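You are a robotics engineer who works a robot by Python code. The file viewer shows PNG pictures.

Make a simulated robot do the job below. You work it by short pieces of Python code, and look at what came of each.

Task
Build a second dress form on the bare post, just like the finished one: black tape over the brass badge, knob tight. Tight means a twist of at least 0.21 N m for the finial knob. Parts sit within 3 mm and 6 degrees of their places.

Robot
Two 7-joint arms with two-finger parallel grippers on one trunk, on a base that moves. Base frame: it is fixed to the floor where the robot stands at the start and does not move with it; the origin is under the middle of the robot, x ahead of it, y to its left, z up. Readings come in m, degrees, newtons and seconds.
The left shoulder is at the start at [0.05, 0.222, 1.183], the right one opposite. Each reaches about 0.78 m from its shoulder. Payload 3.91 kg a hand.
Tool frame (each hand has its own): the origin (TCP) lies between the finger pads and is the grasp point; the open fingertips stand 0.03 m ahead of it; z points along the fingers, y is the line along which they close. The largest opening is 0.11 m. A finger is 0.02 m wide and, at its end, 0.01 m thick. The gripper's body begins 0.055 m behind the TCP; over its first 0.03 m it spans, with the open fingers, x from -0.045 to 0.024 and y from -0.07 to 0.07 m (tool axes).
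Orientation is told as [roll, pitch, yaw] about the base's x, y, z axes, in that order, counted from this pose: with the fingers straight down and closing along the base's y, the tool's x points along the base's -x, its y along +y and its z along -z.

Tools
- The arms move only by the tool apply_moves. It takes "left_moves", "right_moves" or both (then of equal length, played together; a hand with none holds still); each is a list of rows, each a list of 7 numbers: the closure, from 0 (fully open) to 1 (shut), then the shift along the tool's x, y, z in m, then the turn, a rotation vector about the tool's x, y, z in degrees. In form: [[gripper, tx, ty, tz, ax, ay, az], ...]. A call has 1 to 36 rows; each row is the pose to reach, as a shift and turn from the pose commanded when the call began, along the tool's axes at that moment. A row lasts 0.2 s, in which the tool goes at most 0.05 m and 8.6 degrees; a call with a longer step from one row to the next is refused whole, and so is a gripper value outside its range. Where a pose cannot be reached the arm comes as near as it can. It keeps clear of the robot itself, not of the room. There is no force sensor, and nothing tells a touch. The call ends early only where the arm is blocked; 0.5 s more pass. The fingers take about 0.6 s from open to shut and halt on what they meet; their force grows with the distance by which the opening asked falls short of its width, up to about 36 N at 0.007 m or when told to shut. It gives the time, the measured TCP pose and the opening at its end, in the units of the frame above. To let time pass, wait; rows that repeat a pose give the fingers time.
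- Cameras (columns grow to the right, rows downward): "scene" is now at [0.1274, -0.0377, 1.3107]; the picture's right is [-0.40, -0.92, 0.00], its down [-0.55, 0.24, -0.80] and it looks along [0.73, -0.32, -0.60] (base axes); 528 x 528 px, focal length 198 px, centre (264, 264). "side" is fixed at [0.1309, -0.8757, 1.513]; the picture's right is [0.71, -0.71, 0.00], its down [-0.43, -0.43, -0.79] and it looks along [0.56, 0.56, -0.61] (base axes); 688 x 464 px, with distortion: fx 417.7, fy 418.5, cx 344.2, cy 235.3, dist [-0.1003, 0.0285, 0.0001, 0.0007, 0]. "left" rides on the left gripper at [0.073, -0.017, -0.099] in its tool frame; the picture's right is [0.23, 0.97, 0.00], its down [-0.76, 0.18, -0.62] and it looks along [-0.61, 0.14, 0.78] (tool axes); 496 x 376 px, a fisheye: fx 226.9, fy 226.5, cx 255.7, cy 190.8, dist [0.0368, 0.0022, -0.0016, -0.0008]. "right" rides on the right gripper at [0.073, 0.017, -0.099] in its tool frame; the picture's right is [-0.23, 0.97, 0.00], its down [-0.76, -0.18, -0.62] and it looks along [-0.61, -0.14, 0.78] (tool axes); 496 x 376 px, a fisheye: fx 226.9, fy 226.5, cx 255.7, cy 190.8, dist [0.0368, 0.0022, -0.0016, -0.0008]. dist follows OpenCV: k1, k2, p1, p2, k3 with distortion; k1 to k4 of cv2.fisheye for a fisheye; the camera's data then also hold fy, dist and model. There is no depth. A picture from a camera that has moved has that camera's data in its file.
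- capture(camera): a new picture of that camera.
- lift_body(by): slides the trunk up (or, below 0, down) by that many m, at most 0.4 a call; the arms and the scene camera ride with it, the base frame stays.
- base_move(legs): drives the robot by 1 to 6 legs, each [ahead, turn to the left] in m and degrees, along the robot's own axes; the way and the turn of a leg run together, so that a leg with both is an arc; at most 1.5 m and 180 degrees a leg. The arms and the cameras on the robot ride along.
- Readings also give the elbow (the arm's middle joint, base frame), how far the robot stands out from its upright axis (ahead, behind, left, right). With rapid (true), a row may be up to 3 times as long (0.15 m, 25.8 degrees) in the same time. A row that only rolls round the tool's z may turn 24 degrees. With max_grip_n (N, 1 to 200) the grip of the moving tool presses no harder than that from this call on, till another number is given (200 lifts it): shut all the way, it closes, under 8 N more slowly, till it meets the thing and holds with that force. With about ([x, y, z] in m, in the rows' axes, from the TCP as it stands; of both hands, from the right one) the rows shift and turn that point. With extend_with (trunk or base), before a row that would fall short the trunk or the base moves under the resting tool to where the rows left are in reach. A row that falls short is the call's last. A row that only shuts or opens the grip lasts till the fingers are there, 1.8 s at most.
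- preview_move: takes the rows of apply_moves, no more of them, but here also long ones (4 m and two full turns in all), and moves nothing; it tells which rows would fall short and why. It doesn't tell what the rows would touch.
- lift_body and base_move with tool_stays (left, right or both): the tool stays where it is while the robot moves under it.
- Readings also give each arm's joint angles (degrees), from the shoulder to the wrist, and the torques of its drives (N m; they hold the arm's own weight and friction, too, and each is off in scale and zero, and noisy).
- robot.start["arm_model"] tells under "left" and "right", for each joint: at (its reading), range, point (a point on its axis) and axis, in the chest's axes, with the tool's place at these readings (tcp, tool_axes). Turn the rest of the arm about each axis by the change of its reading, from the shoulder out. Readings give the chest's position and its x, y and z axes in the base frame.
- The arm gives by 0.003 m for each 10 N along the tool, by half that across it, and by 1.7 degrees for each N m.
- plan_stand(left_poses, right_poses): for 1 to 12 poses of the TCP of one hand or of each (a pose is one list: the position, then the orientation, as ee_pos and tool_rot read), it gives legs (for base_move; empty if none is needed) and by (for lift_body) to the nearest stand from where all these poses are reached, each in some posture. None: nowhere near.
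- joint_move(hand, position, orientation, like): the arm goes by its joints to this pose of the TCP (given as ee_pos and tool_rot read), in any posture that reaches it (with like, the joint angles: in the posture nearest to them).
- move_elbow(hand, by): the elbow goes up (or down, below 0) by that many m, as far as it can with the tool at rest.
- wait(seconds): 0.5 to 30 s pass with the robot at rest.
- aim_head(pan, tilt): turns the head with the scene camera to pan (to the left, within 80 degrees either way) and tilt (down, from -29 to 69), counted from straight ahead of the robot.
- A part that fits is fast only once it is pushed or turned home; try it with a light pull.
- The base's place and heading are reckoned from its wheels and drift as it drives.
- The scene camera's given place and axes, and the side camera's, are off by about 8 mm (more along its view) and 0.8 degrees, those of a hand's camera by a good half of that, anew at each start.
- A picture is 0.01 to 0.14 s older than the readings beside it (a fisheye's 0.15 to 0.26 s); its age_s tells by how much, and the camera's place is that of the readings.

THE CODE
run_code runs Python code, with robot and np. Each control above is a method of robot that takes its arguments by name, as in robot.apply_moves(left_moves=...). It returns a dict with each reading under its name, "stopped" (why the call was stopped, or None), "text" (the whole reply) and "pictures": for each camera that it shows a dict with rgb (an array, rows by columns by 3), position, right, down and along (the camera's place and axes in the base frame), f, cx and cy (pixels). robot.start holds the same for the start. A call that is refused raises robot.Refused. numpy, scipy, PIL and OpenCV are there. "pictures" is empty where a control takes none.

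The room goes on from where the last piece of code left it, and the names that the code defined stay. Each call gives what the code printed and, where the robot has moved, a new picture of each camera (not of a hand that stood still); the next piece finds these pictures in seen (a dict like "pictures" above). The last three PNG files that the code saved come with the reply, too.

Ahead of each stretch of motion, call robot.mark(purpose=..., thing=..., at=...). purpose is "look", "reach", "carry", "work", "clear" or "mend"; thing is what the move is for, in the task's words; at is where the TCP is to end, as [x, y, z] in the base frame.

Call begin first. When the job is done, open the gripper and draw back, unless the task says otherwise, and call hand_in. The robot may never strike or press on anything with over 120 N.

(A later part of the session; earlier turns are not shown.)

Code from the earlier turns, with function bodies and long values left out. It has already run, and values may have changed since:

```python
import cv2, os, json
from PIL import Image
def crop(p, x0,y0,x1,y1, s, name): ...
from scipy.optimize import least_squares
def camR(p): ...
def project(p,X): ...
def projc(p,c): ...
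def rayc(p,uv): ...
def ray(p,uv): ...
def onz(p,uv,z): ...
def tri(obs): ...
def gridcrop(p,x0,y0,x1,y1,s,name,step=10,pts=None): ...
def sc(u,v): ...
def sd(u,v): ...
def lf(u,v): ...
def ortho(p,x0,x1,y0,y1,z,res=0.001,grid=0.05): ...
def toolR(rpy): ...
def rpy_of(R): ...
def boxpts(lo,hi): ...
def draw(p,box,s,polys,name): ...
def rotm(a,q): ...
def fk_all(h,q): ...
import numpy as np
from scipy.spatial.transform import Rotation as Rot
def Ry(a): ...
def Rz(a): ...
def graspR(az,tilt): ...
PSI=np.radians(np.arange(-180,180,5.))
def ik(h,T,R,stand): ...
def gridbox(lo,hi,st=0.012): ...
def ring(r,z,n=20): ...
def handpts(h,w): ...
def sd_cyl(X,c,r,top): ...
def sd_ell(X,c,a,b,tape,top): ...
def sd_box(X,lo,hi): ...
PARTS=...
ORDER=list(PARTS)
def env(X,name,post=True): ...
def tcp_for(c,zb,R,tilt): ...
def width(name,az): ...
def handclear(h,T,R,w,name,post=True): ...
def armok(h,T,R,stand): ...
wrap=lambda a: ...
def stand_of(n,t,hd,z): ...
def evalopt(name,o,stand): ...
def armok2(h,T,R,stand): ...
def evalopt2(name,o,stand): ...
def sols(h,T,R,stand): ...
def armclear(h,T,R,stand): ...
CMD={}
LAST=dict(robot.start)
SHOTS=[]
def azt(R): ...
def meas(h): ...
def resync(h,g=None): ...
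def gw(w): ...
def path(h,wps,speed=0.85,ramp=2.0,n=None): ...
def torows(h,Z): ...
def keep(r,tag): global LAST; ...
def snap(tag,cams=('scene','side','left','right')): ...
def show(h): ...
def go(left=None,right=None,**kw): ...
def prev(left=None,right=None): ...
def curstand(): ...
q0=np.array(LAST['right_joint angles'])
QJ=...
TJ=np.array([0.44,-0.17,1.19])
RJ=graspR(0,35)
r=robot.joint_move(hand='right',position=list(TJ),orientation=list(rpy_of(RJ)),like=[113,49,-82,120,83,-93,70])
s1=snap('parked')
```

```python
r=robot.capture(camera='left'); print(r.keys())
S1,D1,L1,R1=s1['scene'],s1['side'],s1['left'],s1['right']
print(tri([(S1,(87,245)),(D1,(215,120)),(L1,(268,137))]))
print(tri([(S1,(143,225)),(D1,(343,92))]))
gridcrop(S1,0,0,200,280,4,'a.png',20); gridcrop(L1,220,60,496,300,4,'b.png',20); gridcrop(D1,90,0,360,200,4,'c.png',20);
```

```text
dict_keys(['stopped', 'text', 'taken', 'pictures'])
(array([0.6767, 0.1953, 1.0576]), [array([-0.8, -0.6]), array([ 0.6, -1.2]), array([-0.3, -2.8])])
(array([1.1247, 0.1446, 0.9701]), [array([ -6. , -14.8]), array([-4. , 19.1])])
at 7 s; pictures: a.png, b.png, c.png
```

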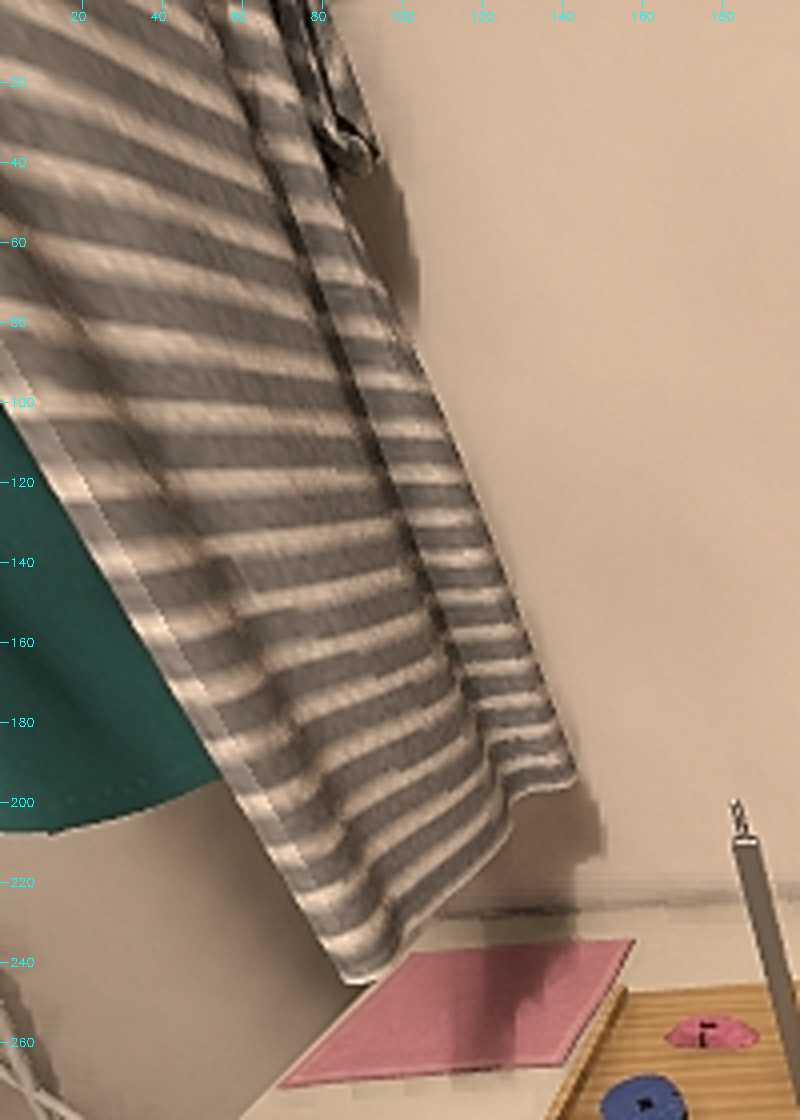

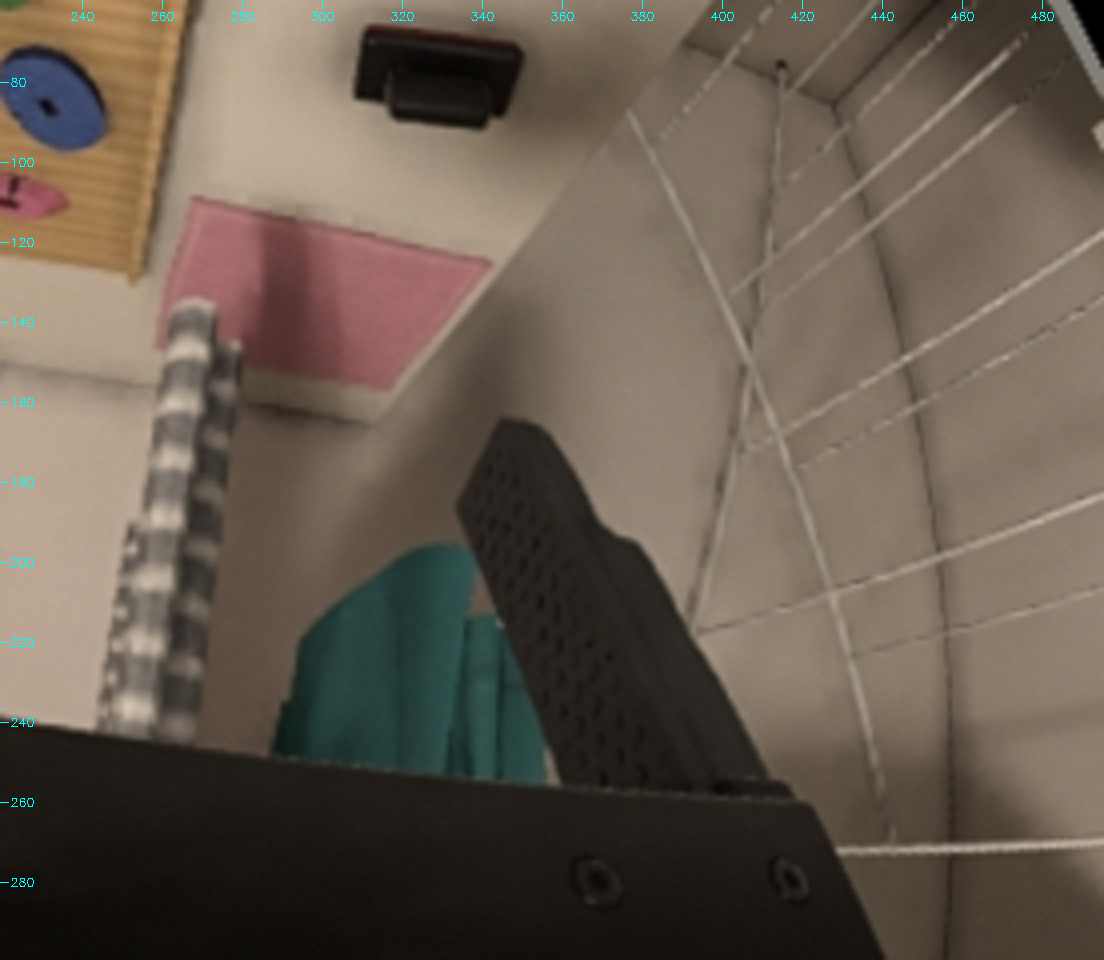

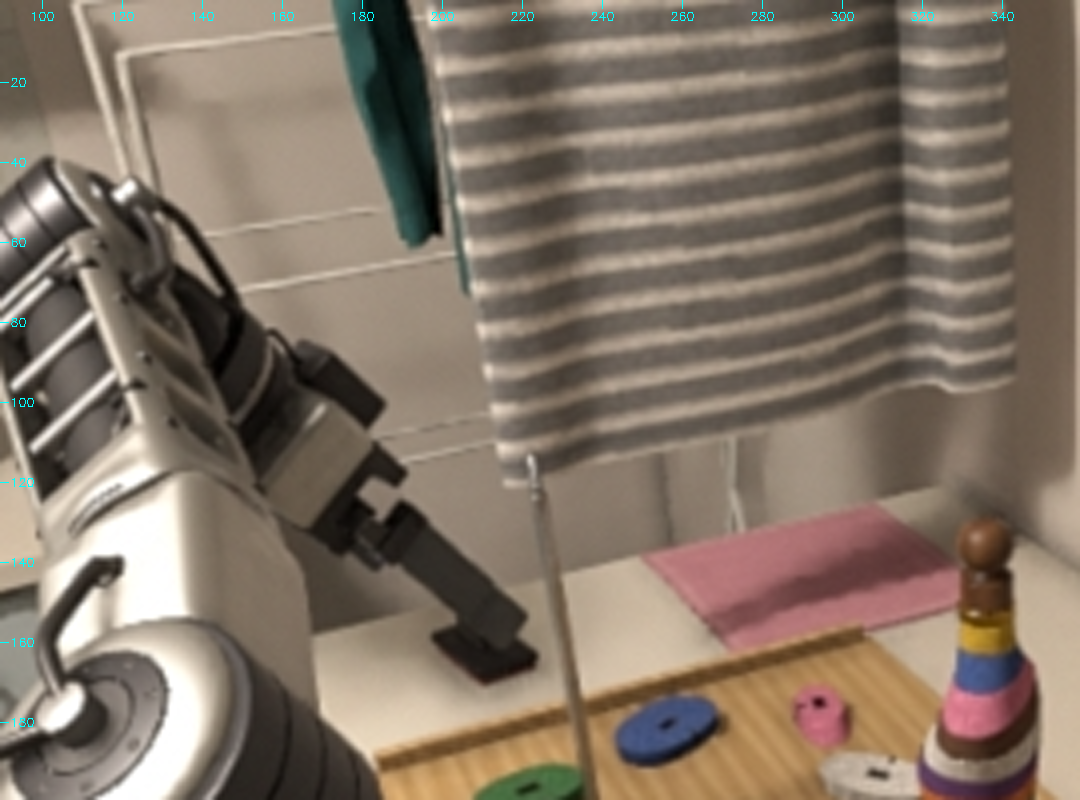

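```python
_env0=env
def env(X,name,post=True):
    d=_env0(X,name,post); d['towel']=sd_box(X,[0.60,0.33,1.045],[1.1,0.6,2.0]); return d
from scipy.ndimage import gaussian_filter
from scipy.special import erf
CAL={c:np.zeros(6) for c in ('scene','side','left','right')}; STO={0:np.zeros(3)}; PER={}
def cal(p,CAL_=None,STO_=None,PER_=None):
    """picture with its corrected place, in the world frame (= base frame at the start)"""
    C=CAL if CAL_ is None else CAL_; So=STO if STO_ is None else STO_; Pe=PER if PER_ is None else PER_
    c=C[p['cam']]; R=camR(p); U_,_,V_=np.linalg.svd(R); R=U_@V_
    pos=p['position']+R.T@c[:3]; R=Rot.from_rotvec(c[3:]).as_matrix()@R
    if p['id'] in Pe: e=Pe[p['id']]; pos=pos+e[:3]; R=R@Rot.from_rotvec(e[3:]).as_matrix().T
    if p['cam']!='side':
        o=So[p['stand']]; B=Rz(o[2])[0]; piv=np.array([0.576,-0.046,0]); pos=B@(pos-piv)+piv+[o[0],o[1],0]; R=R@B.T
    q=dict(p); q.update(position=pos,right=R[0],down=R[1],along=R[2]); return q
HOLE={k:np.array([PARTS[k][0],PARTS[k][1],0.8855]) for k in ORDER[2:17]}
TAPE={k:float(PARTS[k][2]) for k in ORDER[2:17]}
HW=[0.0083,0.0143]
def rect(c,tape,hw=None):
    hw=hw or HW; t=np.radians(tape); u=np.array([np.cos(t),np.sin(t),0])*hw[0]/2; v=np.array([-np.sin(t),np.cos(t),0])*hw[1]/2
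    return np.array([c+u+v,c-u+v,c-u-v,c+u-v])
def cover(quad,uu,vv,sig):
    ctr=quad.mean(0); cov=1
    D_=[]
    for i in range(4):
        a,b=quad[i],quad[(i+1)%4]; n=np.array([b[1]-a[1],a[0]-b[0]]); n/=np.linalg.norm(n)
        if (ctr-a)@n<0: n=-n
        D_.append(0.5*erf(((uu-a[0])*n[0]+(vv-a[1])*n[1])/(sig*1.414)))
    return (D_[0]+D_[2])*(D_[1]+D_[3])
def lum(p):
    return p['rgb'].astype(float)@[0.3,0.59,0.11]
def fithole(p,c,tape,search=4,margin=1.8):
    quad=project(p,rect(c,tape)); c0=project(p,c)[0]; Y=lum(p); H,W_=Y.shape
    if not np.isfinite(quad).all(): return None
    rad=int(np.abs(quad-c0).max()+margin+1)
    if c0[0]<rad+search+2 or c0[1]<rad+search+2 or c0[0]>W_-rad-search-3 or c0[1]>H-rad-search-3: return None
    def patch(d):
        ci=np.round(c0+d).astype(int); vv,uu=np.mgrid[ci[1]-rad:ci[1]+rad+1,ci[0]-rad:ci[0]+rad+1]
        m=cover(quad+d,uu,vv,margin*0.6)>0.03*cover(quad+d,uu,vv,margin*0.6).max()
        return uu[m],vv[m],Y[vv[m],uu[m]]
    def lin(d,sig,uu,vv,y):
        A=np.stack([np.ones(len(y)),-cover(quad+d,uu,vv,sig)],1); k=np.linalg.lstsq(A,y,rcond=None)[0]; return A@k-y,k
    best=None
    for du in np.arange(-search,search+0.1,0.5):
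        for dv in np.arange(-search,search+0.1,0.5):
            d=np.array([du,dv]); uu,vv,y=patch(d); r_,k=lin(d,0.7,uu,vv,y); sc_=(1-r_.var()/max(y.var(),1e-6))*np.sign(k[1])
            if best is None or sc_>best[0]: best=(sc_,d)
    d=best[1]
    for it in range(2):
        uu,vv,y=patch(d); s=least_squares(lambda x:lin(x[:2],abs(x[2])+0.3,uu,vv,y)[0],[d[0],d[1],0.4]); d=s.x[:2]
    r_,k=lin(d,abs(s.x[2])+0.3,uu,vv,y)
    return c0+d,1-r_.var()/y.var(),k[1]/max(k[0],1)
OBS={}
def detect(ids,names,search=4,name='a.png'):
    tiles=[]
    for i in ids:
        p=cal(SHOTS[i]); row=[]
        for k in names:
            r=fithole(p,HOLE[k],TAPE[k],search); t=np.zeros((96,96,3),np.uint8)
            if r is not None:
                uv,q,con=r; ok=q>0.75 and con>0.35
                if ok: OBS[(i,k)]=uv
                else: OBS.pop((i,k),None)
                quad=project(p,rect(HOLE[k],TAPE[k])); quad+=uv-project(p,HOLE[k])[0]; s=min(6,40/max(1,np.abs(quad-uv).max())*0.7)
                M=np.array([[s,0,47.5-s*uv[0]],[0,s,47.5-s*uv[1]]]); t=cv2.warpAffine(p['rgb'],M,(96,96),flags=cv2.INTER_CUBIC)
                for x,y in (quad-uv)*s+47.5: cv2.circle(t,(int(round(x)),int(round(y))),1,(0,255,0) if ok else (255,0,0),-1)
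                cv2.putText(t,'%d %s'%(i,k),(1,10),0,0.35,(255,255,255),1); cv2.putText(t,'%.2f'%q,(1,92),0,0.35,(255,255,255),1)
            row.append(t)
        tiles.append(np.hstack(row))
    Image.fromarray(np.vstack(tiles)).save(name)
print([(p['id'],p['cam'],p['tag']) for p in SHOTS])
# the left reading of the 'parked' shots was refreshed by the joint move
detect(range(8),ORDER[2:17])
```

```text
[(0, 'scene', 'start'), (1, 'right', 'start'), (2, 'left', 'start'), (3, 'side', 'start'), (4, 'scene', 'parked'), (5, 'side', 'parked'), (6, 'left', 'parked'), (7, 'right', 'parked')]
Traceback (most recent call last):
  File "code20", line 74, in <module>
    detect(range(8),ORDER[2:17])
    ~~~~~~^^^^^^^^^^^^^^^^^^^^^^
  File "code20", line 60, in detect
    r=fithole(p,HOLE[k],TAPE[k],search); t=np.zeros((96,96,3),np.uint8)
  File "code20", line 51, in fithole
    uu,vv,y=patch(d); s=least_squares(lambda x:lin(x[:2],abs(x[2])+0.3,uu,vv,y)[0],[d[0],d[1],0.4]); d=s.x[:2]
            ~~~~~^^^
  File "code20", line 41, in patch
    return uu[m],vv[m],Y[vv[m],uu[m]]
                       ~^^^^^^^^^^^^^
IndexError: index 557 is out of bounds for axis 0 with size 376
at 7 s; pictures: none, as the robot has not moved
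```

```python
_fh=fithole
def fithole(p,c,tape,search=4,margin=1.8):
    try:
        r=_fh(p,c,tape,search,margin)
        if r is not None and np.abs(r[0]-project(p,c)[0]).max()>search+1.5: return None
        return r
    except Exception as e: return None
detect(range(8),ORDER[2:17])
```

```text
at 7 s; pictures: a.png
```

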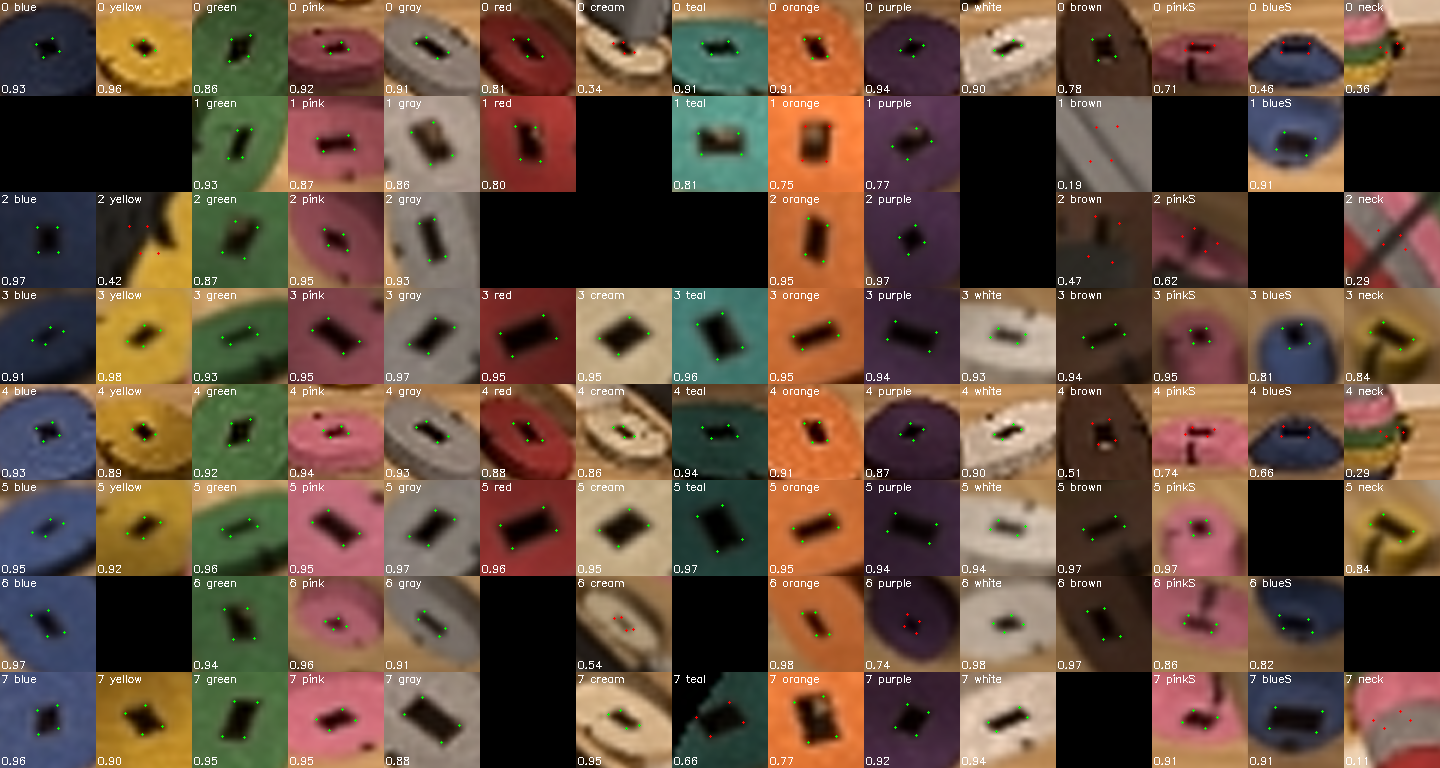

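```python
PTS={}   # other named points
def ba(verbose=True):
    keys=sorted({k for (_,k) in OBS}); ids=sorted({i for (i,_) in OBS}); stands=sorted({SHOTS[i]['stand'] for i in ids}-{0})
    cams=list(CAL); pid=[i for i in ids if SHOTS[i]['cam']!='side']
    ALL={**HOLE,**PTS}
    x0=np.concatenate([CAL[c] for c in cams]+[STO[s] for s in stands]+[PER.get(i,np.zeros(6)) for i in pid]+[ALL[k] for k in keys])
    byimg={i:[k for k in keys if (i,k) in OBS] for i in ids}
    def un(x):
        C={c:x[6*j:6*j+6] for j,c in enumerate(cams)}; o=24
        So=dict(STO); So.update({s:x[o+3*j:o+3*j+3] for j,s in enumerate(stands)}); o+=3*len(stands)
        Pe={i:x[o+6*j:o+6*j+6] for j,i in enumerate(pid)}; o+=6*len(pid)
        return C,So,Pe,{k:x[o+3*j:o+3*j+3] for j,k in enumerate(keys)}
    flat=[k for k in keys if k.split('#')[0] in ORDER[2:14] and '@' not in k]
    def res(x,detail=False):
        C,So,Pe,X=un(x); r=[]; det={}
        for i in ids:
            p=cal(SHOTS[i],C,So,Pe); e=project(p,np.array([X[k] for k in byimg[i]]))-np.array([OBS[(i,k)] for k in byimg[i]])
            det[i]=e; r.append((e/0.2).ravel())
        if detail: return det
        for c in cams:
            s=(0.008,0.014) if c in('scene','side') else (0.004,0.007); r+=[C[c][:3]/s[0],C[c][3:]/s[1]]
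        for s in stands: r.append(So[s]/[0.02,0.02,0.03])
        for i in pid: r+=[Pe[i][:3]/0.0005,Pe[i][3:]/0.0012]
        z=np.array([X[k][2] for k in flat]); r.append((z-z.mean())/0.0004)
        for f in EXTRA: r.append(f(C,X))
        return np.concatenate(r)
    s=least_squares(res,x0,x_scale=0.001,loss='soft_l1',f_scale=2.0,max_nfev=25)
    C,So,Pe,X=un(s.x); CAL.update(C); STO.update(So); PER.update(Pe)
    for k in keys: (HOLE if k in HOLE else PTS)[k]=X[k]
    sd_=np.sqrt(np.diag(np.linalg.pinv(s.jac.T@s.jac))); Cs,Ss,Ps,Xs=un(sd_)
    if verbose:
        for c in cams: print(c,(C[c][:3]*1000).round(1),np.degrees(C[c][3:]).round(2),'sd',(Cs[c][:3]*1000).round(1),np.degrees(Cs[c][3:]).round(2))
        for st_ in stands: print('stand',st_,(So[st_][:2]*1000).round(1),np.degrees(So[st_][2]).round(2))
        d=res(s.x,True); print('rms',{i:round(float(np.sqrt((e**2).mean())),2) for i,e in d.items()})
        print('bad',[(i,k,e[j].round(1)) for i,e in d.items() for j,k in enumerate(byimg[i]) if np.abs(e[j]).max()>0.7])
        for k in keys: print(k,X[k],(Xs[k]*1000).round(1))
EXTRA=[]
ba()
def toolcam(h):
    p=[q for q in SHOTS if q['cam']==h][0]; q=cal(p,CAL,{0:np.zeros(3)},{})
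    q['position']=p['R'].T@(q['position']-p['T'])
    for k in ('right','down','along'): q[k]=p['R'].T@q[k]
    return q
out=[]
for h,i in (('left',2),('right',1)):
    q=toolcam(h); w=0.11
    polys=[(boxpts([-0.01,w/2,-0.03],[0.01,w/2+0.01,0.03]),(0,255,0)),(boxpts([-0.01,-w/2-0.01,-0.03],[0.01,-w/2,0.03]),(0,255,0))]
    out.append(draw(q,(100,110,420,230),4,polys,None))
Image.fromarray(np.vstack(out)).save('a.png')
```

```text
scene [-0.9 -2.9  0.6] [ 0.13 -0.3   0.  ] sd [2.6 2.  1.9] [0.15 0.16 0.11]
side [ 4.2  0.1 13. ] [-0.06 -0.06 -0.37] sd [2.9 3.  4.1] [0.12 0.15 0.11]
left [-2.1 -1.1  9.2] [-0.23  0.29  0.04] sd [2.3 2.1 1.7] [0.16 0.14 0.11]
right [-0.3  0.5  2.4] [ 0.5  -0.37 -0.01] sd [2.5 1.5 1.6] [0.16 0.14 0.1 ]
rms {0: 0.07, 1: 0.09, 2: 0.08, 3: 0.07, 4: 0.06, 5: 0.06, 6: 0.05, 7: 0.08}
bad []
blue [0.7207 0.0739 0.885 ] [2.2 2.5 2.1]
blueS [ 0.5997 -0.1793  0.8853] [1.6 2.6 2.1]
brown [ 0.5227 -0.141   0.8852] [1.6 2.5 2.1]
cream [ 0.6715 -0.6804  0.8849] [1.9 3.9 2.1]
gray [ 0.4793 -0.3855  0.8851] [1.5 2.8 2.1]
green [0.5985 0.0709 0.8851] [1.9 2.4 2. ]
neck [ 1.0847 -0.2547  0.5466] [1.9 3.9 2.4]
orange [ 0.5142 -0.3201  0.8851] [1.5 2.7 2.1]
pink [ 0.6369 -0.5527  0.8849] [1.7 3.4 2.1]
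pinkS [0.8199 0.0175 0.8846] [2.4 2.6 2.2]
purple [ 0.5428 -0.523   0.8851] [1.6 3.3 2.1]
red [ 0.4246 -0.6016  0.885 ] [1.7 3.4 2.1]
teal [ 0.4126 -0.5138  0.885 ] [1.6 3.1 2.1]
white [ 0.7828 -0.0921  0.8851] [2.1 2.7 2.1]
yellow [ 0.7207 -0.1948  0.8849] [1.9 2.7 2.1]
at 7 s; pictures: a.png
```

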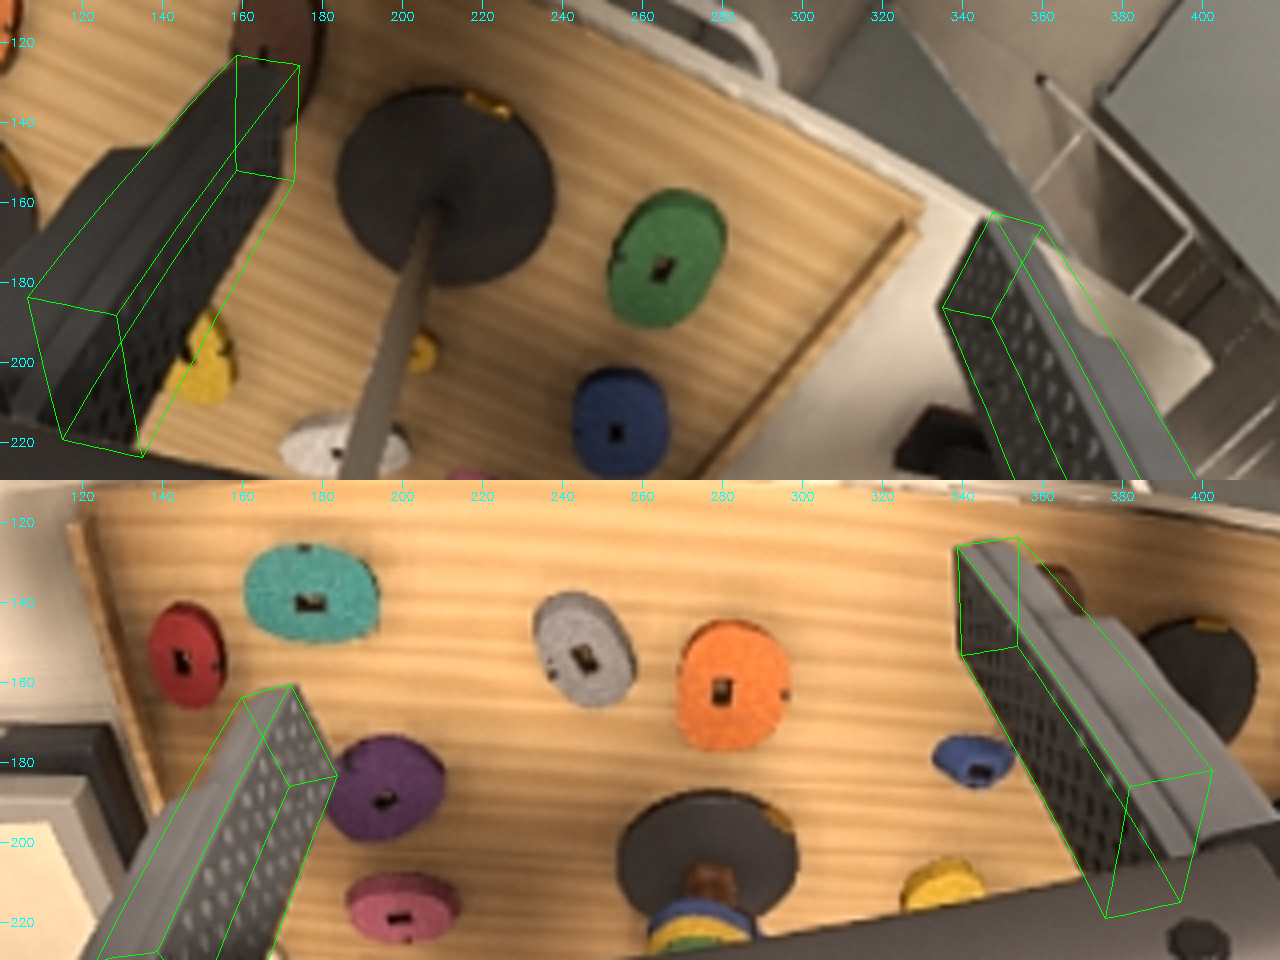

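```python
HOLE['neck']=np.array([0.755,-0.472,0.885])
def tooldraw(h,p,boxes,w,s=10):
    q=toolcam(h); q['rgb']=np.clip(255*(p['rgb']/255.)**0.6,0,255).astype(np.uint8)
    pts=project(q,np.array([[x,y,z] for x in(-.01,.01) for y in(-w/2-.01,-w/2,w/2,w/2+.01) for z in (0.03,)]+[[x,y,z] for x in(-.01,.01) for y in(-w/2,w/2) for z in (0.02,0.01,0,-0.01)]))
    return np.hstack([gridcrop(q,*b,s,None,10,pts) for b in boxes])
Image.fromarray(np.vstack([tooldraw('left',SHOTS[6],[(130,115,190,185),(325,150,385,220)],0.11),tooldraw('right',SHOTS[7],[(135,150,195,220),(325,115,385,185)],0.11)])).save('a.png')
```

```text
at 7 s; pictures: a.png
```

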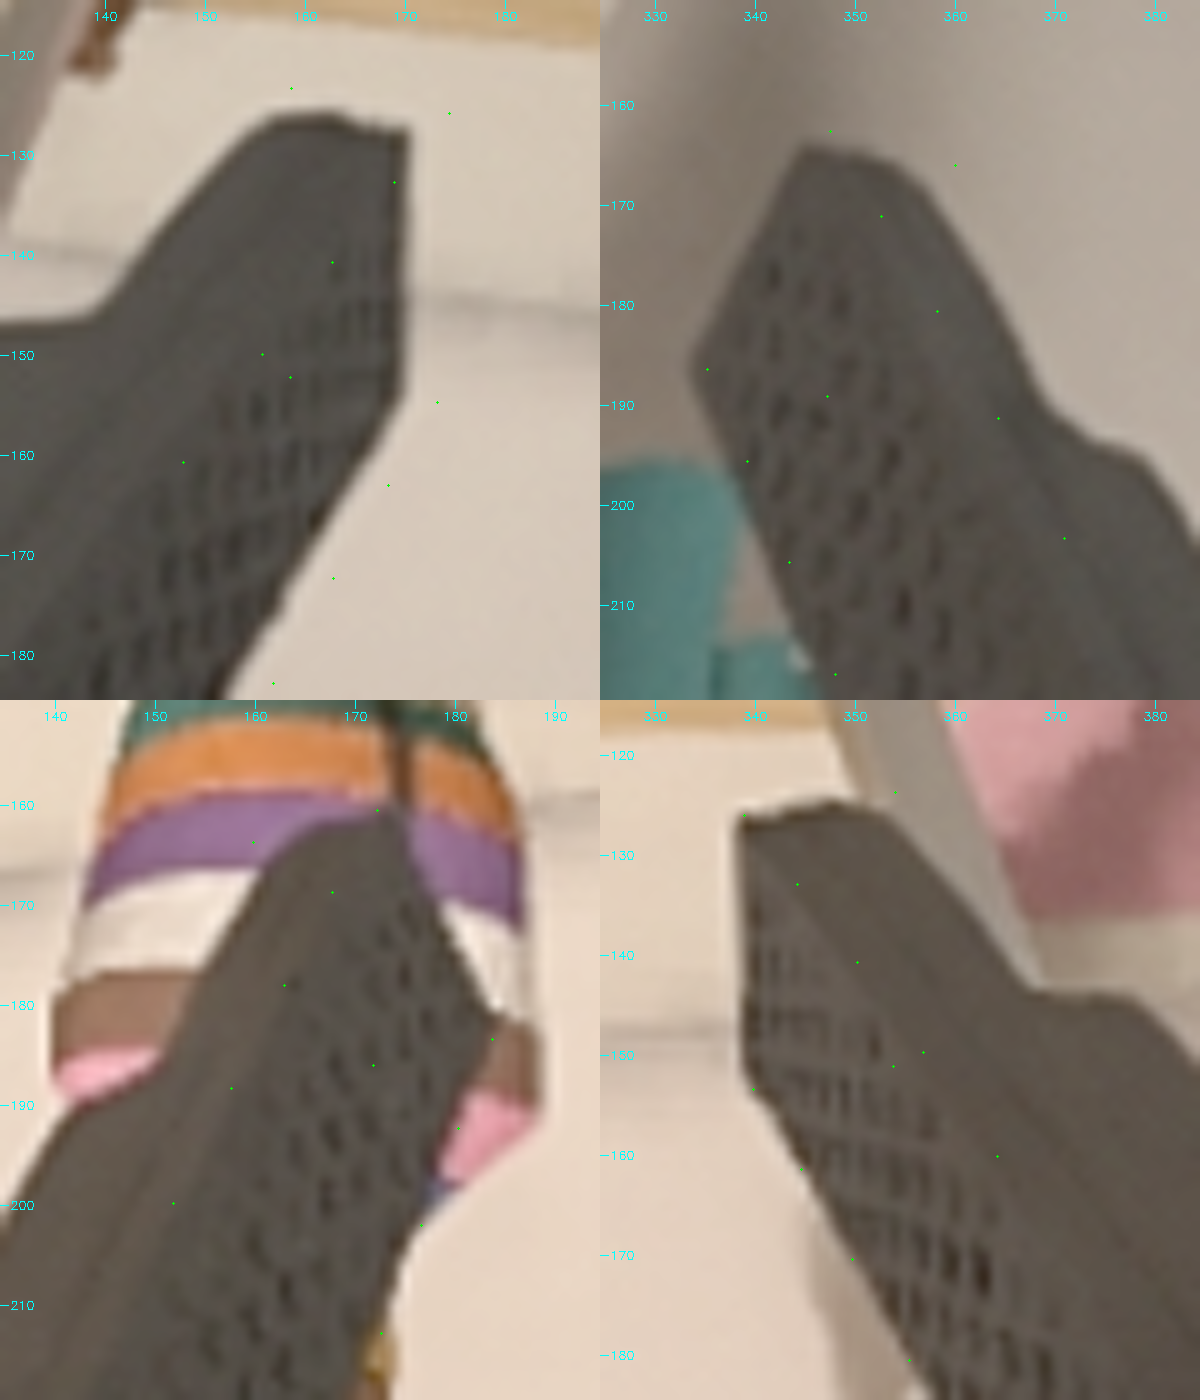

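```python
PADOBS={'left':np.array([[170.5,127.3],[169.8,154.6],[344.6,163.8],[333.3,186.2]]),'right':np.array([[173.3,160.8],[184.2,183.0],[338.0,126.3],[338.9,152.5]])}
PADX=np.array([[.0097,-.055,.03],[-.0097,-.055,.03],[.0097,.055,.03],[-.0097,.055,.03]])
def toolcam(h,C=None):
    ps=[q for q in SHOTS if q['cam']==h][:2]; p=ps[0]; q=cal(p,C or CAL,{0:np.zeros(3)},{})
    q['position']=p['R'].T@(q['position']-p['T'])
    for k in ('right','down','along'): q[k]=p['R'].T@q[k]
    return q
def padres(C,X): return np.concatenate([((project(toolcam(h,C),PADX)-PADOBS[h])/0.6).ravel() for h in PADOBS])
def neckz(C,X): return np.array([(X[k][2]-X['teal'][2])/0.0005 for k in ('neck','pinkS','blueS') if k in X])
EXTRA=[padres,neckz]
ba(); print((padres(CAL,None)*0.6).round(1))
for p in SHOTS:
    if p['cam'] in CMD: print(p['cam'],p['R'].T@(p['position']-p['T']),(camR(p)@p['R'])[2])
def tile(i,X,size=0.06,n=360,pts=None,gam=1.0,flip=False):
    p=cal(SHOTS[i]); X=np.array(X,float); uv=project(p,X)[0]; d=np.linalg.norm(X-p['position']); half=int(p['f']*size/d/2)+2
    x0,y0=int(uv[0])-half,int(uv[1])-half; s=n/(2*half)
    M=np.array([[s,0,(0.5-x0)*s-0.5],[0,s,(0.5-y0)*s-0.5]]); im=p['rgb'] if gam==1 else (255*(p['rgb']/255.)**gam).astype(np.uint8)
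    t=cv2.warpAffine(im,M,(n,n),flags=cv2.INTER_CUBIC); step=5 if half<25 else (10 if half<60 else 20)
    for x in range((x0//step+1)*step,x0+2*half,step):
        U_=int((x-x0+0.5)*s); cv2.line(t,(U_,0),(U_,6),(0,255,255),1); cv2.putText(t,str(x),(U_-11,17),0,0.35,(0,255,255),1)
    for y in range((y0//step+1)*step,y0+2*half,step):
        V_=int((y-y0+0.5)*s); cv2.line(t,(0,V_),(6,V_),(0,255,255),1); cv2.putText(t,str(y),(8,V_+4),0,0.35,(0,255,255),1)
    if pts is not None:
        for u,v in project(p,pts):
            if np.isfinite(u): cv2.circle(t,(int(round((u-x0+0.5)*s-0.5)),int(round((v-y0+0.5)*s-0.5))),1,(0,255,0),-1)
    cv2.putText(t,'#%d'%i,(n-40,n-6),0,0.45,(255,255,255),1)
    return t
def sheet(rows,name='a.png'):
    w=max(sum(t.shape[1] for t in r) for r in rows)
    Image.fromarray(np.vstack([np.pad(np.hstack(r),((0,0),(0,w-sum(t.shape[1] for t in r)),(0,0))) for r in rows])).save(name)
sheet([[tile(i,[0.803,-0.275,0.895],0.08) for i in (4,5,7)],[tile(i,[0.58,-0.05,1.155],0.06) for i in (4,5,6)],[tile(i,[0.58,-0.05,0.89],0.14) for i in (2,6,7)]])
```

```text
scene [-1.9 -2.6 -1. ] [ 0.15 -0.38 -0.02] sd [1.6 1.6 0.8] [0.15 0.14 0.09]
side [ 4.3  1.  10.5] [-0.08 -0.08 -0.41] sd [2.2 2.2 2.7] [0.11 0.12 0.1 ]
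left [ 0.4 -1.4  9.6] [-0.21  0.45  0.04] sd [0.4 0.4 0.5] [0.13 0.1  0.08]
right [-0.   0.9  1.2] [ 0.46 -0.29 -0.05] sd [0.4 0.5 0.5] [0.16 0.12 0.08]
rms {0: 0.08, 1: 0.08, 2: 0.08, 3: 0.06, 4: 0.06, 5: 0.06, 6: 0.06, 7: 0.08}
bad []
blue [0.7212 0.0747 0.8843] [1.4 0.8 1.1]
blueS [ 0.5998 -0.179   0.8844] [1.  0.7 1.1]
brown [ 0.5227 -0.1404  0.8845] [0.9 0.7 1.1]
cream [ 0.6712 -0.6818  0.8842] [1.6 1.9 1.2]
gray [ 0.4788 -0.3858  0.8843] [0.9 0.9 1.1]
green [0.5988 0.072  0.8844] [1.1 0.6 1.1]
neck [ 0.7516 -0.4733  0.8843] [1.7 1.5 1.2]
orange [ 0.5139 -0.3202  0.8843] [0.9 0.8 1.1]
pink [ 0.6366 -0.5537  0.8843] [1.3 1.5 1.2]
pinkS [0.8204 0.0179 0.8842] [1.6 0.9 1.2]
purple [ 0.5423 -0.5239  0.8844] [1.1 1.3 1.1]
red [ 0.4237 -0.6026  0.8843] [1.1 1.4 1.1]
teal [ 0.4118 -0.5145  0.8843] [1.  1.2 1.1]
white [ 0.7833 -0.0919  0.8844] [1.5 0.9 1.2]
yellow [ 0.721  -0.1947  0.8842] [1.3 0.9 1.2]
[ 0.3 -0.4  0.2  0.3  0.1 -0.4 -0.5  0.4 -0.3 -0.1 -0.1 -0.2  0.1  0.1  0.2  0.3]
right [ 0.0735  0.017  -0.0974] [-0.6083 -0.1438  0.7806]
left [ 0.0719 -0.0181 -0.0989] [-0.6055  0.1432  0.7829]
left [ 0.0723 -0.0174 -0.0972] [-0.6073  0.1416  0.7817]
right [ 0.0734  0.0175 -0.0985] [-0.6078 -0.1402  0.7817]
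at 7 s; pictures: a.png
```

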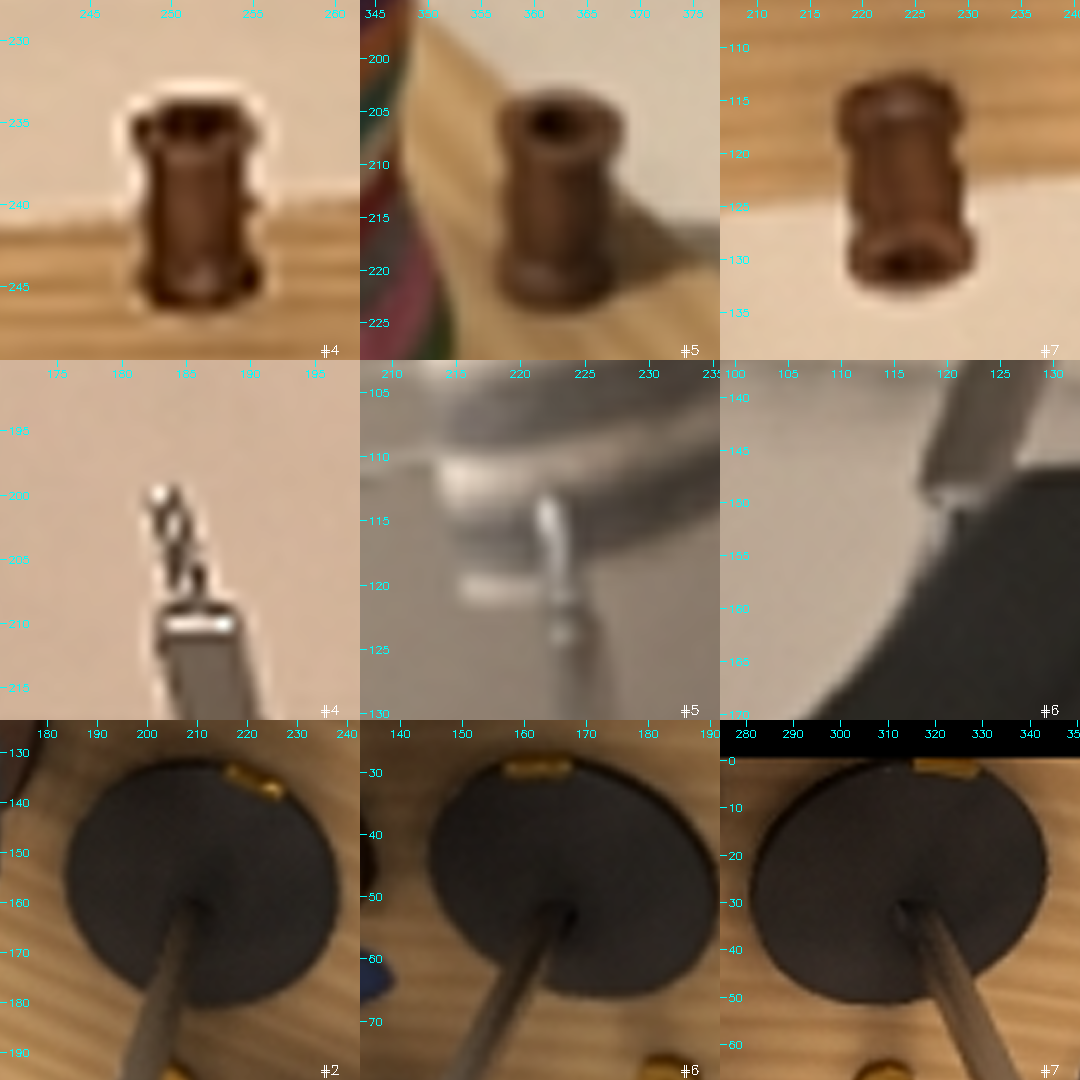

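```python
def tri2(*o): return tri([(cal(SHOTS[i]),np.array(uv,float)) for i,uv in o])
print('spool top',tri2((4,(251.3,235.2)),(5,(362.3,206.2)),(7,(224.4,130.3))))
print('shoulder',tri2((4,(185.9,209.3)),(5,(223.6,122.7)),(6,(120.3,149.5))))
print('tip',tri2((4,(183.1,199.8)),(5,(222.1,113.7))))
print('base',tri2((2,(209.3,161.5)),(6,(165.3,53)),(7,(314.8,33))))
print('badge',tri2((2,(222,135.7)),(6,(162.3,29.2)),(7,(322,1.3))))
print('ref knob',tri2((0,sc(773,89)),(3,sd(548,126)),(2,lf(22,930)),(6,(56.5,176))))
def circ(c,r,z,n=24): return ring(r,z,n)+[c[0],c[1],0]
sp=[0.8045,-0.2765]
pts=np.vstack([circ(sp,0.0155,0.917,12),circ(sp,0.0155,0.871,12)])
pb=np.vstack([circ((0.582,-0.049),0.055,0.881)])
sheet([[tile(i,[0.803,-0.275,0.895],0.08,pts=pts) for i in (4,5,7)],[tile(i,[0.58,-0.05,0.89],0.14,pts=pb) for i in (2,5,7)],[tile(i,[0.64,-0.345,0.92],0.14,gam=0.7) for i in (4,6,7)]])
```

```text
spool top (array([ 0.8035, -0.2771,  0.916 ]), [array([0.2, 0.1]), array([0., 0.]), array([0.3, 0.2])])
shoulder (array([ 0.5824, -0.0478,  1.1432]), [array([0.1, 0.3]), array([ 0.1, -0.4]), array([-0.1, -0.2])])
tip (array([ 0.5828, -0.047 ,  1.1641]), [array([0.2, 0.4]), array([-0. , -0.4])])
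base (array([ 0.5841, -0.0475,  0.8901]), [array([-0.4,  0.9]), array([-0. , -0.3]), array([ 0.1, -0.6])])
badge (array([ 0.528 , -0.0317,  0.8777]), [array([-0.5,  0.5]), array([ 0.1, -0.3]), array([ 0.3, -0.4])])
ref knob (array([ 0.6447, -0.3499,  1.1823]), [array([-0.1,  0. ]), array([0.1, 0.1]), array([0.2, 0.5]), array([-0.3, -0.2])])
at 7 s; pictures: a.png
```

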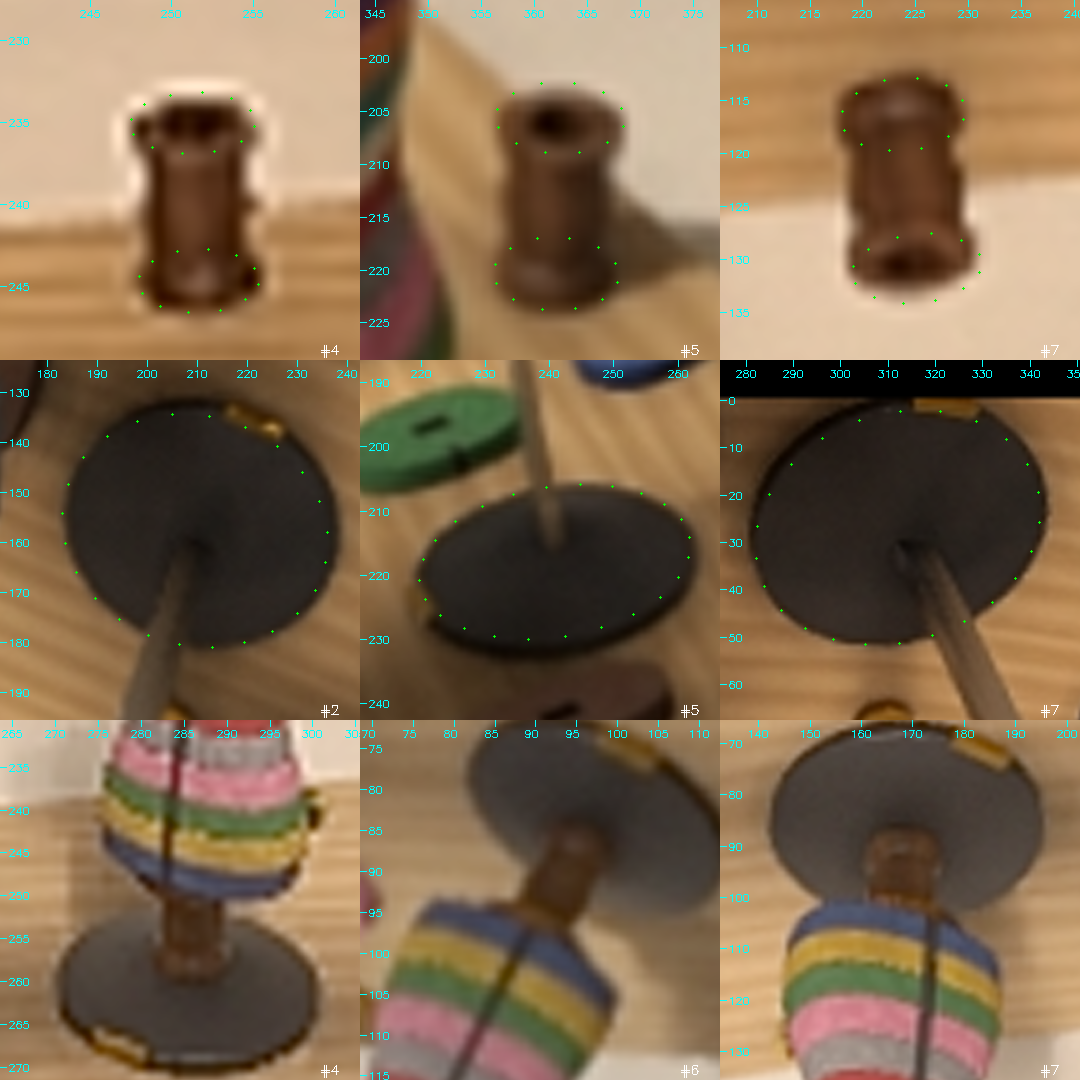

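```python
POST=np.array([0.583,-0.0478]); REF=np.array([0.6447,-0.3499]); BADGE=164.; ZT=0.871
for k in HOLE: PARTS[k]=(HOLE[k][0],HOLE[k][1])+PARTS[k][2:]
PARTS['spool']=(0.8035,-0.2771,None,.03,.03,.045)
robot.mark(purpose='reach',thing='wooden spool',at=[0.555,-0.17,1.19])
r=robot.base_move(legs=[[0.115,0]]); keep(r,''); print(r['text'])
STANDID=1; STO[1]=np.zeros(3)
for h in CMD: resync(h)
s2=snap('A')
```

```text
t: 8.4
left_ee_pos: [0.5344, 0.2387, 1.2491]
left_tool_rot: [-0.1, -34.8, -19.8]
left_gripper_width: 0.1102
left_joint angles: [127.6, 64.3, -87.6, 113.8, 101.6, -86.4, 33.3]
left_joint torques: [7.22, -2.73, 4.8, -2.98, -0.28, 0.55, 0.03]
left_elbow: [0.281, 0.4811, 1.2733]
right_ee_pos: [0.5541, -0.1713, 1.1902]
right_tool_rot: [0.2, -35.0, -0.1]
right_gripper_width: 0.1099
right_joint angles: [109.9, 48.7, -78.2, 119.6, 81.7, -95.0, 69.6]
right_joint torques: [7.78, -0.58, 3.59, -2.07, -0.31, 0.29, -0.03]
right_elbow: [0.3589, -0.4296, 1.2571]
trunk travel left (down, up): [-0.425, 0.058]
robot x, y, heading: [0.1145, -0.0045, -0.2]
stands out: [0.467, 0.293, 0.545, 0.496]
chest position: [0.113, 0.0, 1.1829]
chest axes: [[1.0, 0.0004, -0.0006], [-0.0004, 1.0, 0.0], [0.0006, 0.0, 1.0]]
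head pan, tilt: [-23.3, 37.1]
at 8 s; pictures: scene, right, left, side
```

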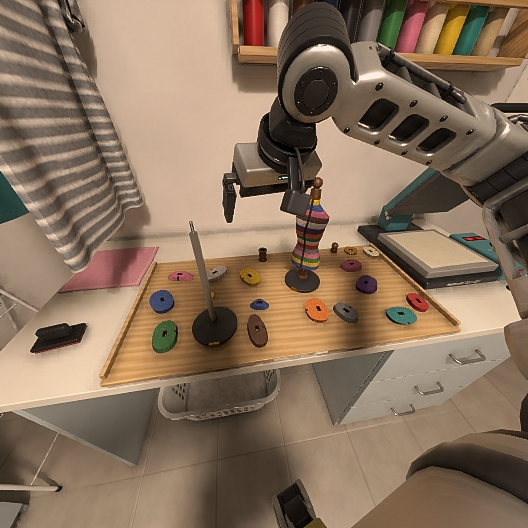

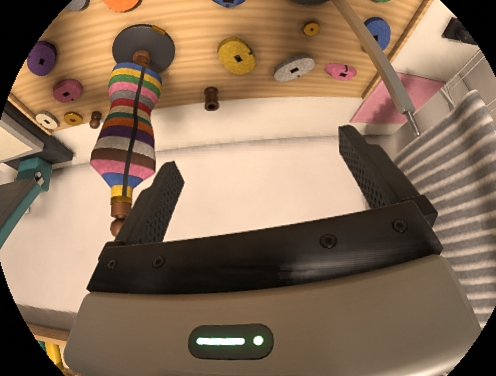

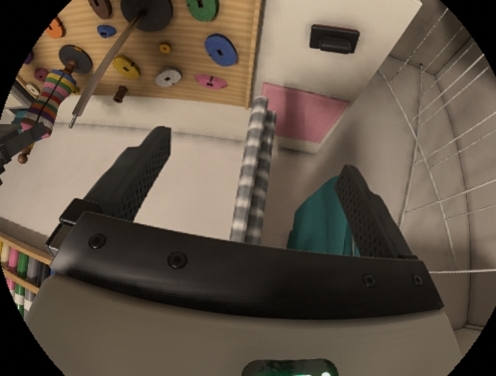

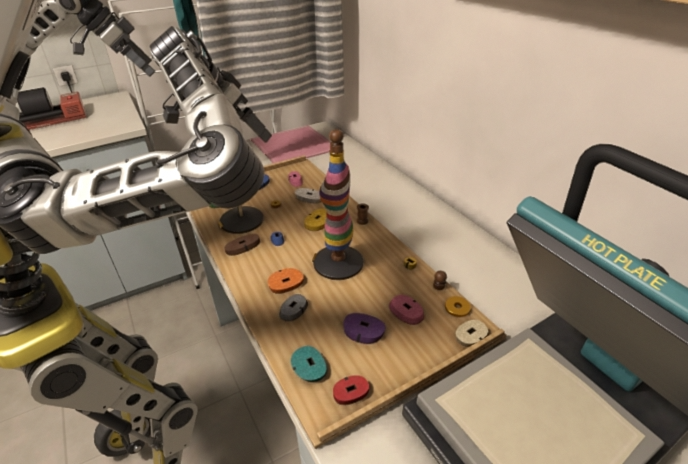

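```python
def mount(h):
    ps=[q for q in SHOTS if q['cam']==h and not q.get('unsettled')]
    pos=np.mean([q['R'].T@(q['position']-q['T']) for q in ps]+[[0.073,-0.017 if h=='left' else 0.017,-0.099]]*3,0)
    U_,_,V_=np.linalg.svd(np.mean([camR(q)@q['R'] for q in ps],0)); return pos,U_@V_
MOUNT={h:mount(h) for h in CMD}
def toolcam(h,C=None):
    p=dict([q for q in SHOTS if q['cam']==h][0]); pos,R=MOUNT[h]; p.update(position=pos,right=R[0],down=R[1],along=R[2])
    return cal(p,C or CAL,{0:np.zeros(3)},{})
detect([8,9,10,11],ORDER[2:17],3,'b.png')
ba()
sheet([[tile(i,[0.583,-0.048,1.15],0.05,480) for i in (8,10,11)]])
```

```text
scene [-1.7 -2.5  0.3] [ 0.09 -0.32  0.03] sd [1.4 1.3 0.8] [0.13 0.12 0.08]
side [5.4 0.4 9.8] [-0.04 -0.07 -0.35] sd [2.  2.  2.4] [0.1  0.11 0.09]
left [-0.4 -1.2  9.5] [-0.2   0.38  0.09] sd [0.3 0.4 0.5] [0.12 0.09 0.07]
right [-0.7  0.5  1.6] [ 0.43 -0.2   0.02] sd [0.4 0.4 0.5] [0.14 0.11 0.07]
stand 1 [-2.1 -1. ] -0.08
rms {0: 0.08, 1: 0.09, 2: 0.07, 3: 0.07, 4: 0.06, 5: 0.06, 6: 0.08, 7: 0.09, 8: 0.09, 9: 0.07, 10: 0.09, 11: 0.08}
bad []
blue [0.7217 0.0742 0.8839] [1.2 0.7 0.9]
blueS [ 0.6006 -0.1796  0.884 ] [0.9 0.6 0.9]
brown [ 0.5232 -0.1411  0.8841] [0.8 0.6 0.9]
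cream [ 0.673  -0.6826  0.8837] [1.4 1.6 1. ]
gray [ 0.4796 -0.3865  0.8839] [0.8 0.8 0.9]
green [0.5992 0.0714 0.8839] [1.  0.6 0.9]
neck [ 0.753  -0.4738  0.8839] [1.6 1.3 1. ]
orange [ 0.5147 -0.3208  0.8839] [0.8 0.7 0.9]
pink [ 0.638  -0.5545  0.8838] [1.2 1.3 1. ]
pinkS [0.8209 0.0175 0.8838] [1.4 0.8 1. ]
purple [ 0.5435 -0.5245  0.8839] [1.  1.1 0.9]
red [ 0.4247 -0.6035  0.8839] [1.  1.3 0.9]
teal [ 0.4127 -0.5153  0.8839] [0.9 1.1 0.9]
white [ 0.784  -0.0923  0.8839] [1.3 0.8 1. ]
yellow [ 0.7222 -0.1949  0.8837] [1.1 0.8 1. ]
at 8 s; pictures: b.png, a.png
```

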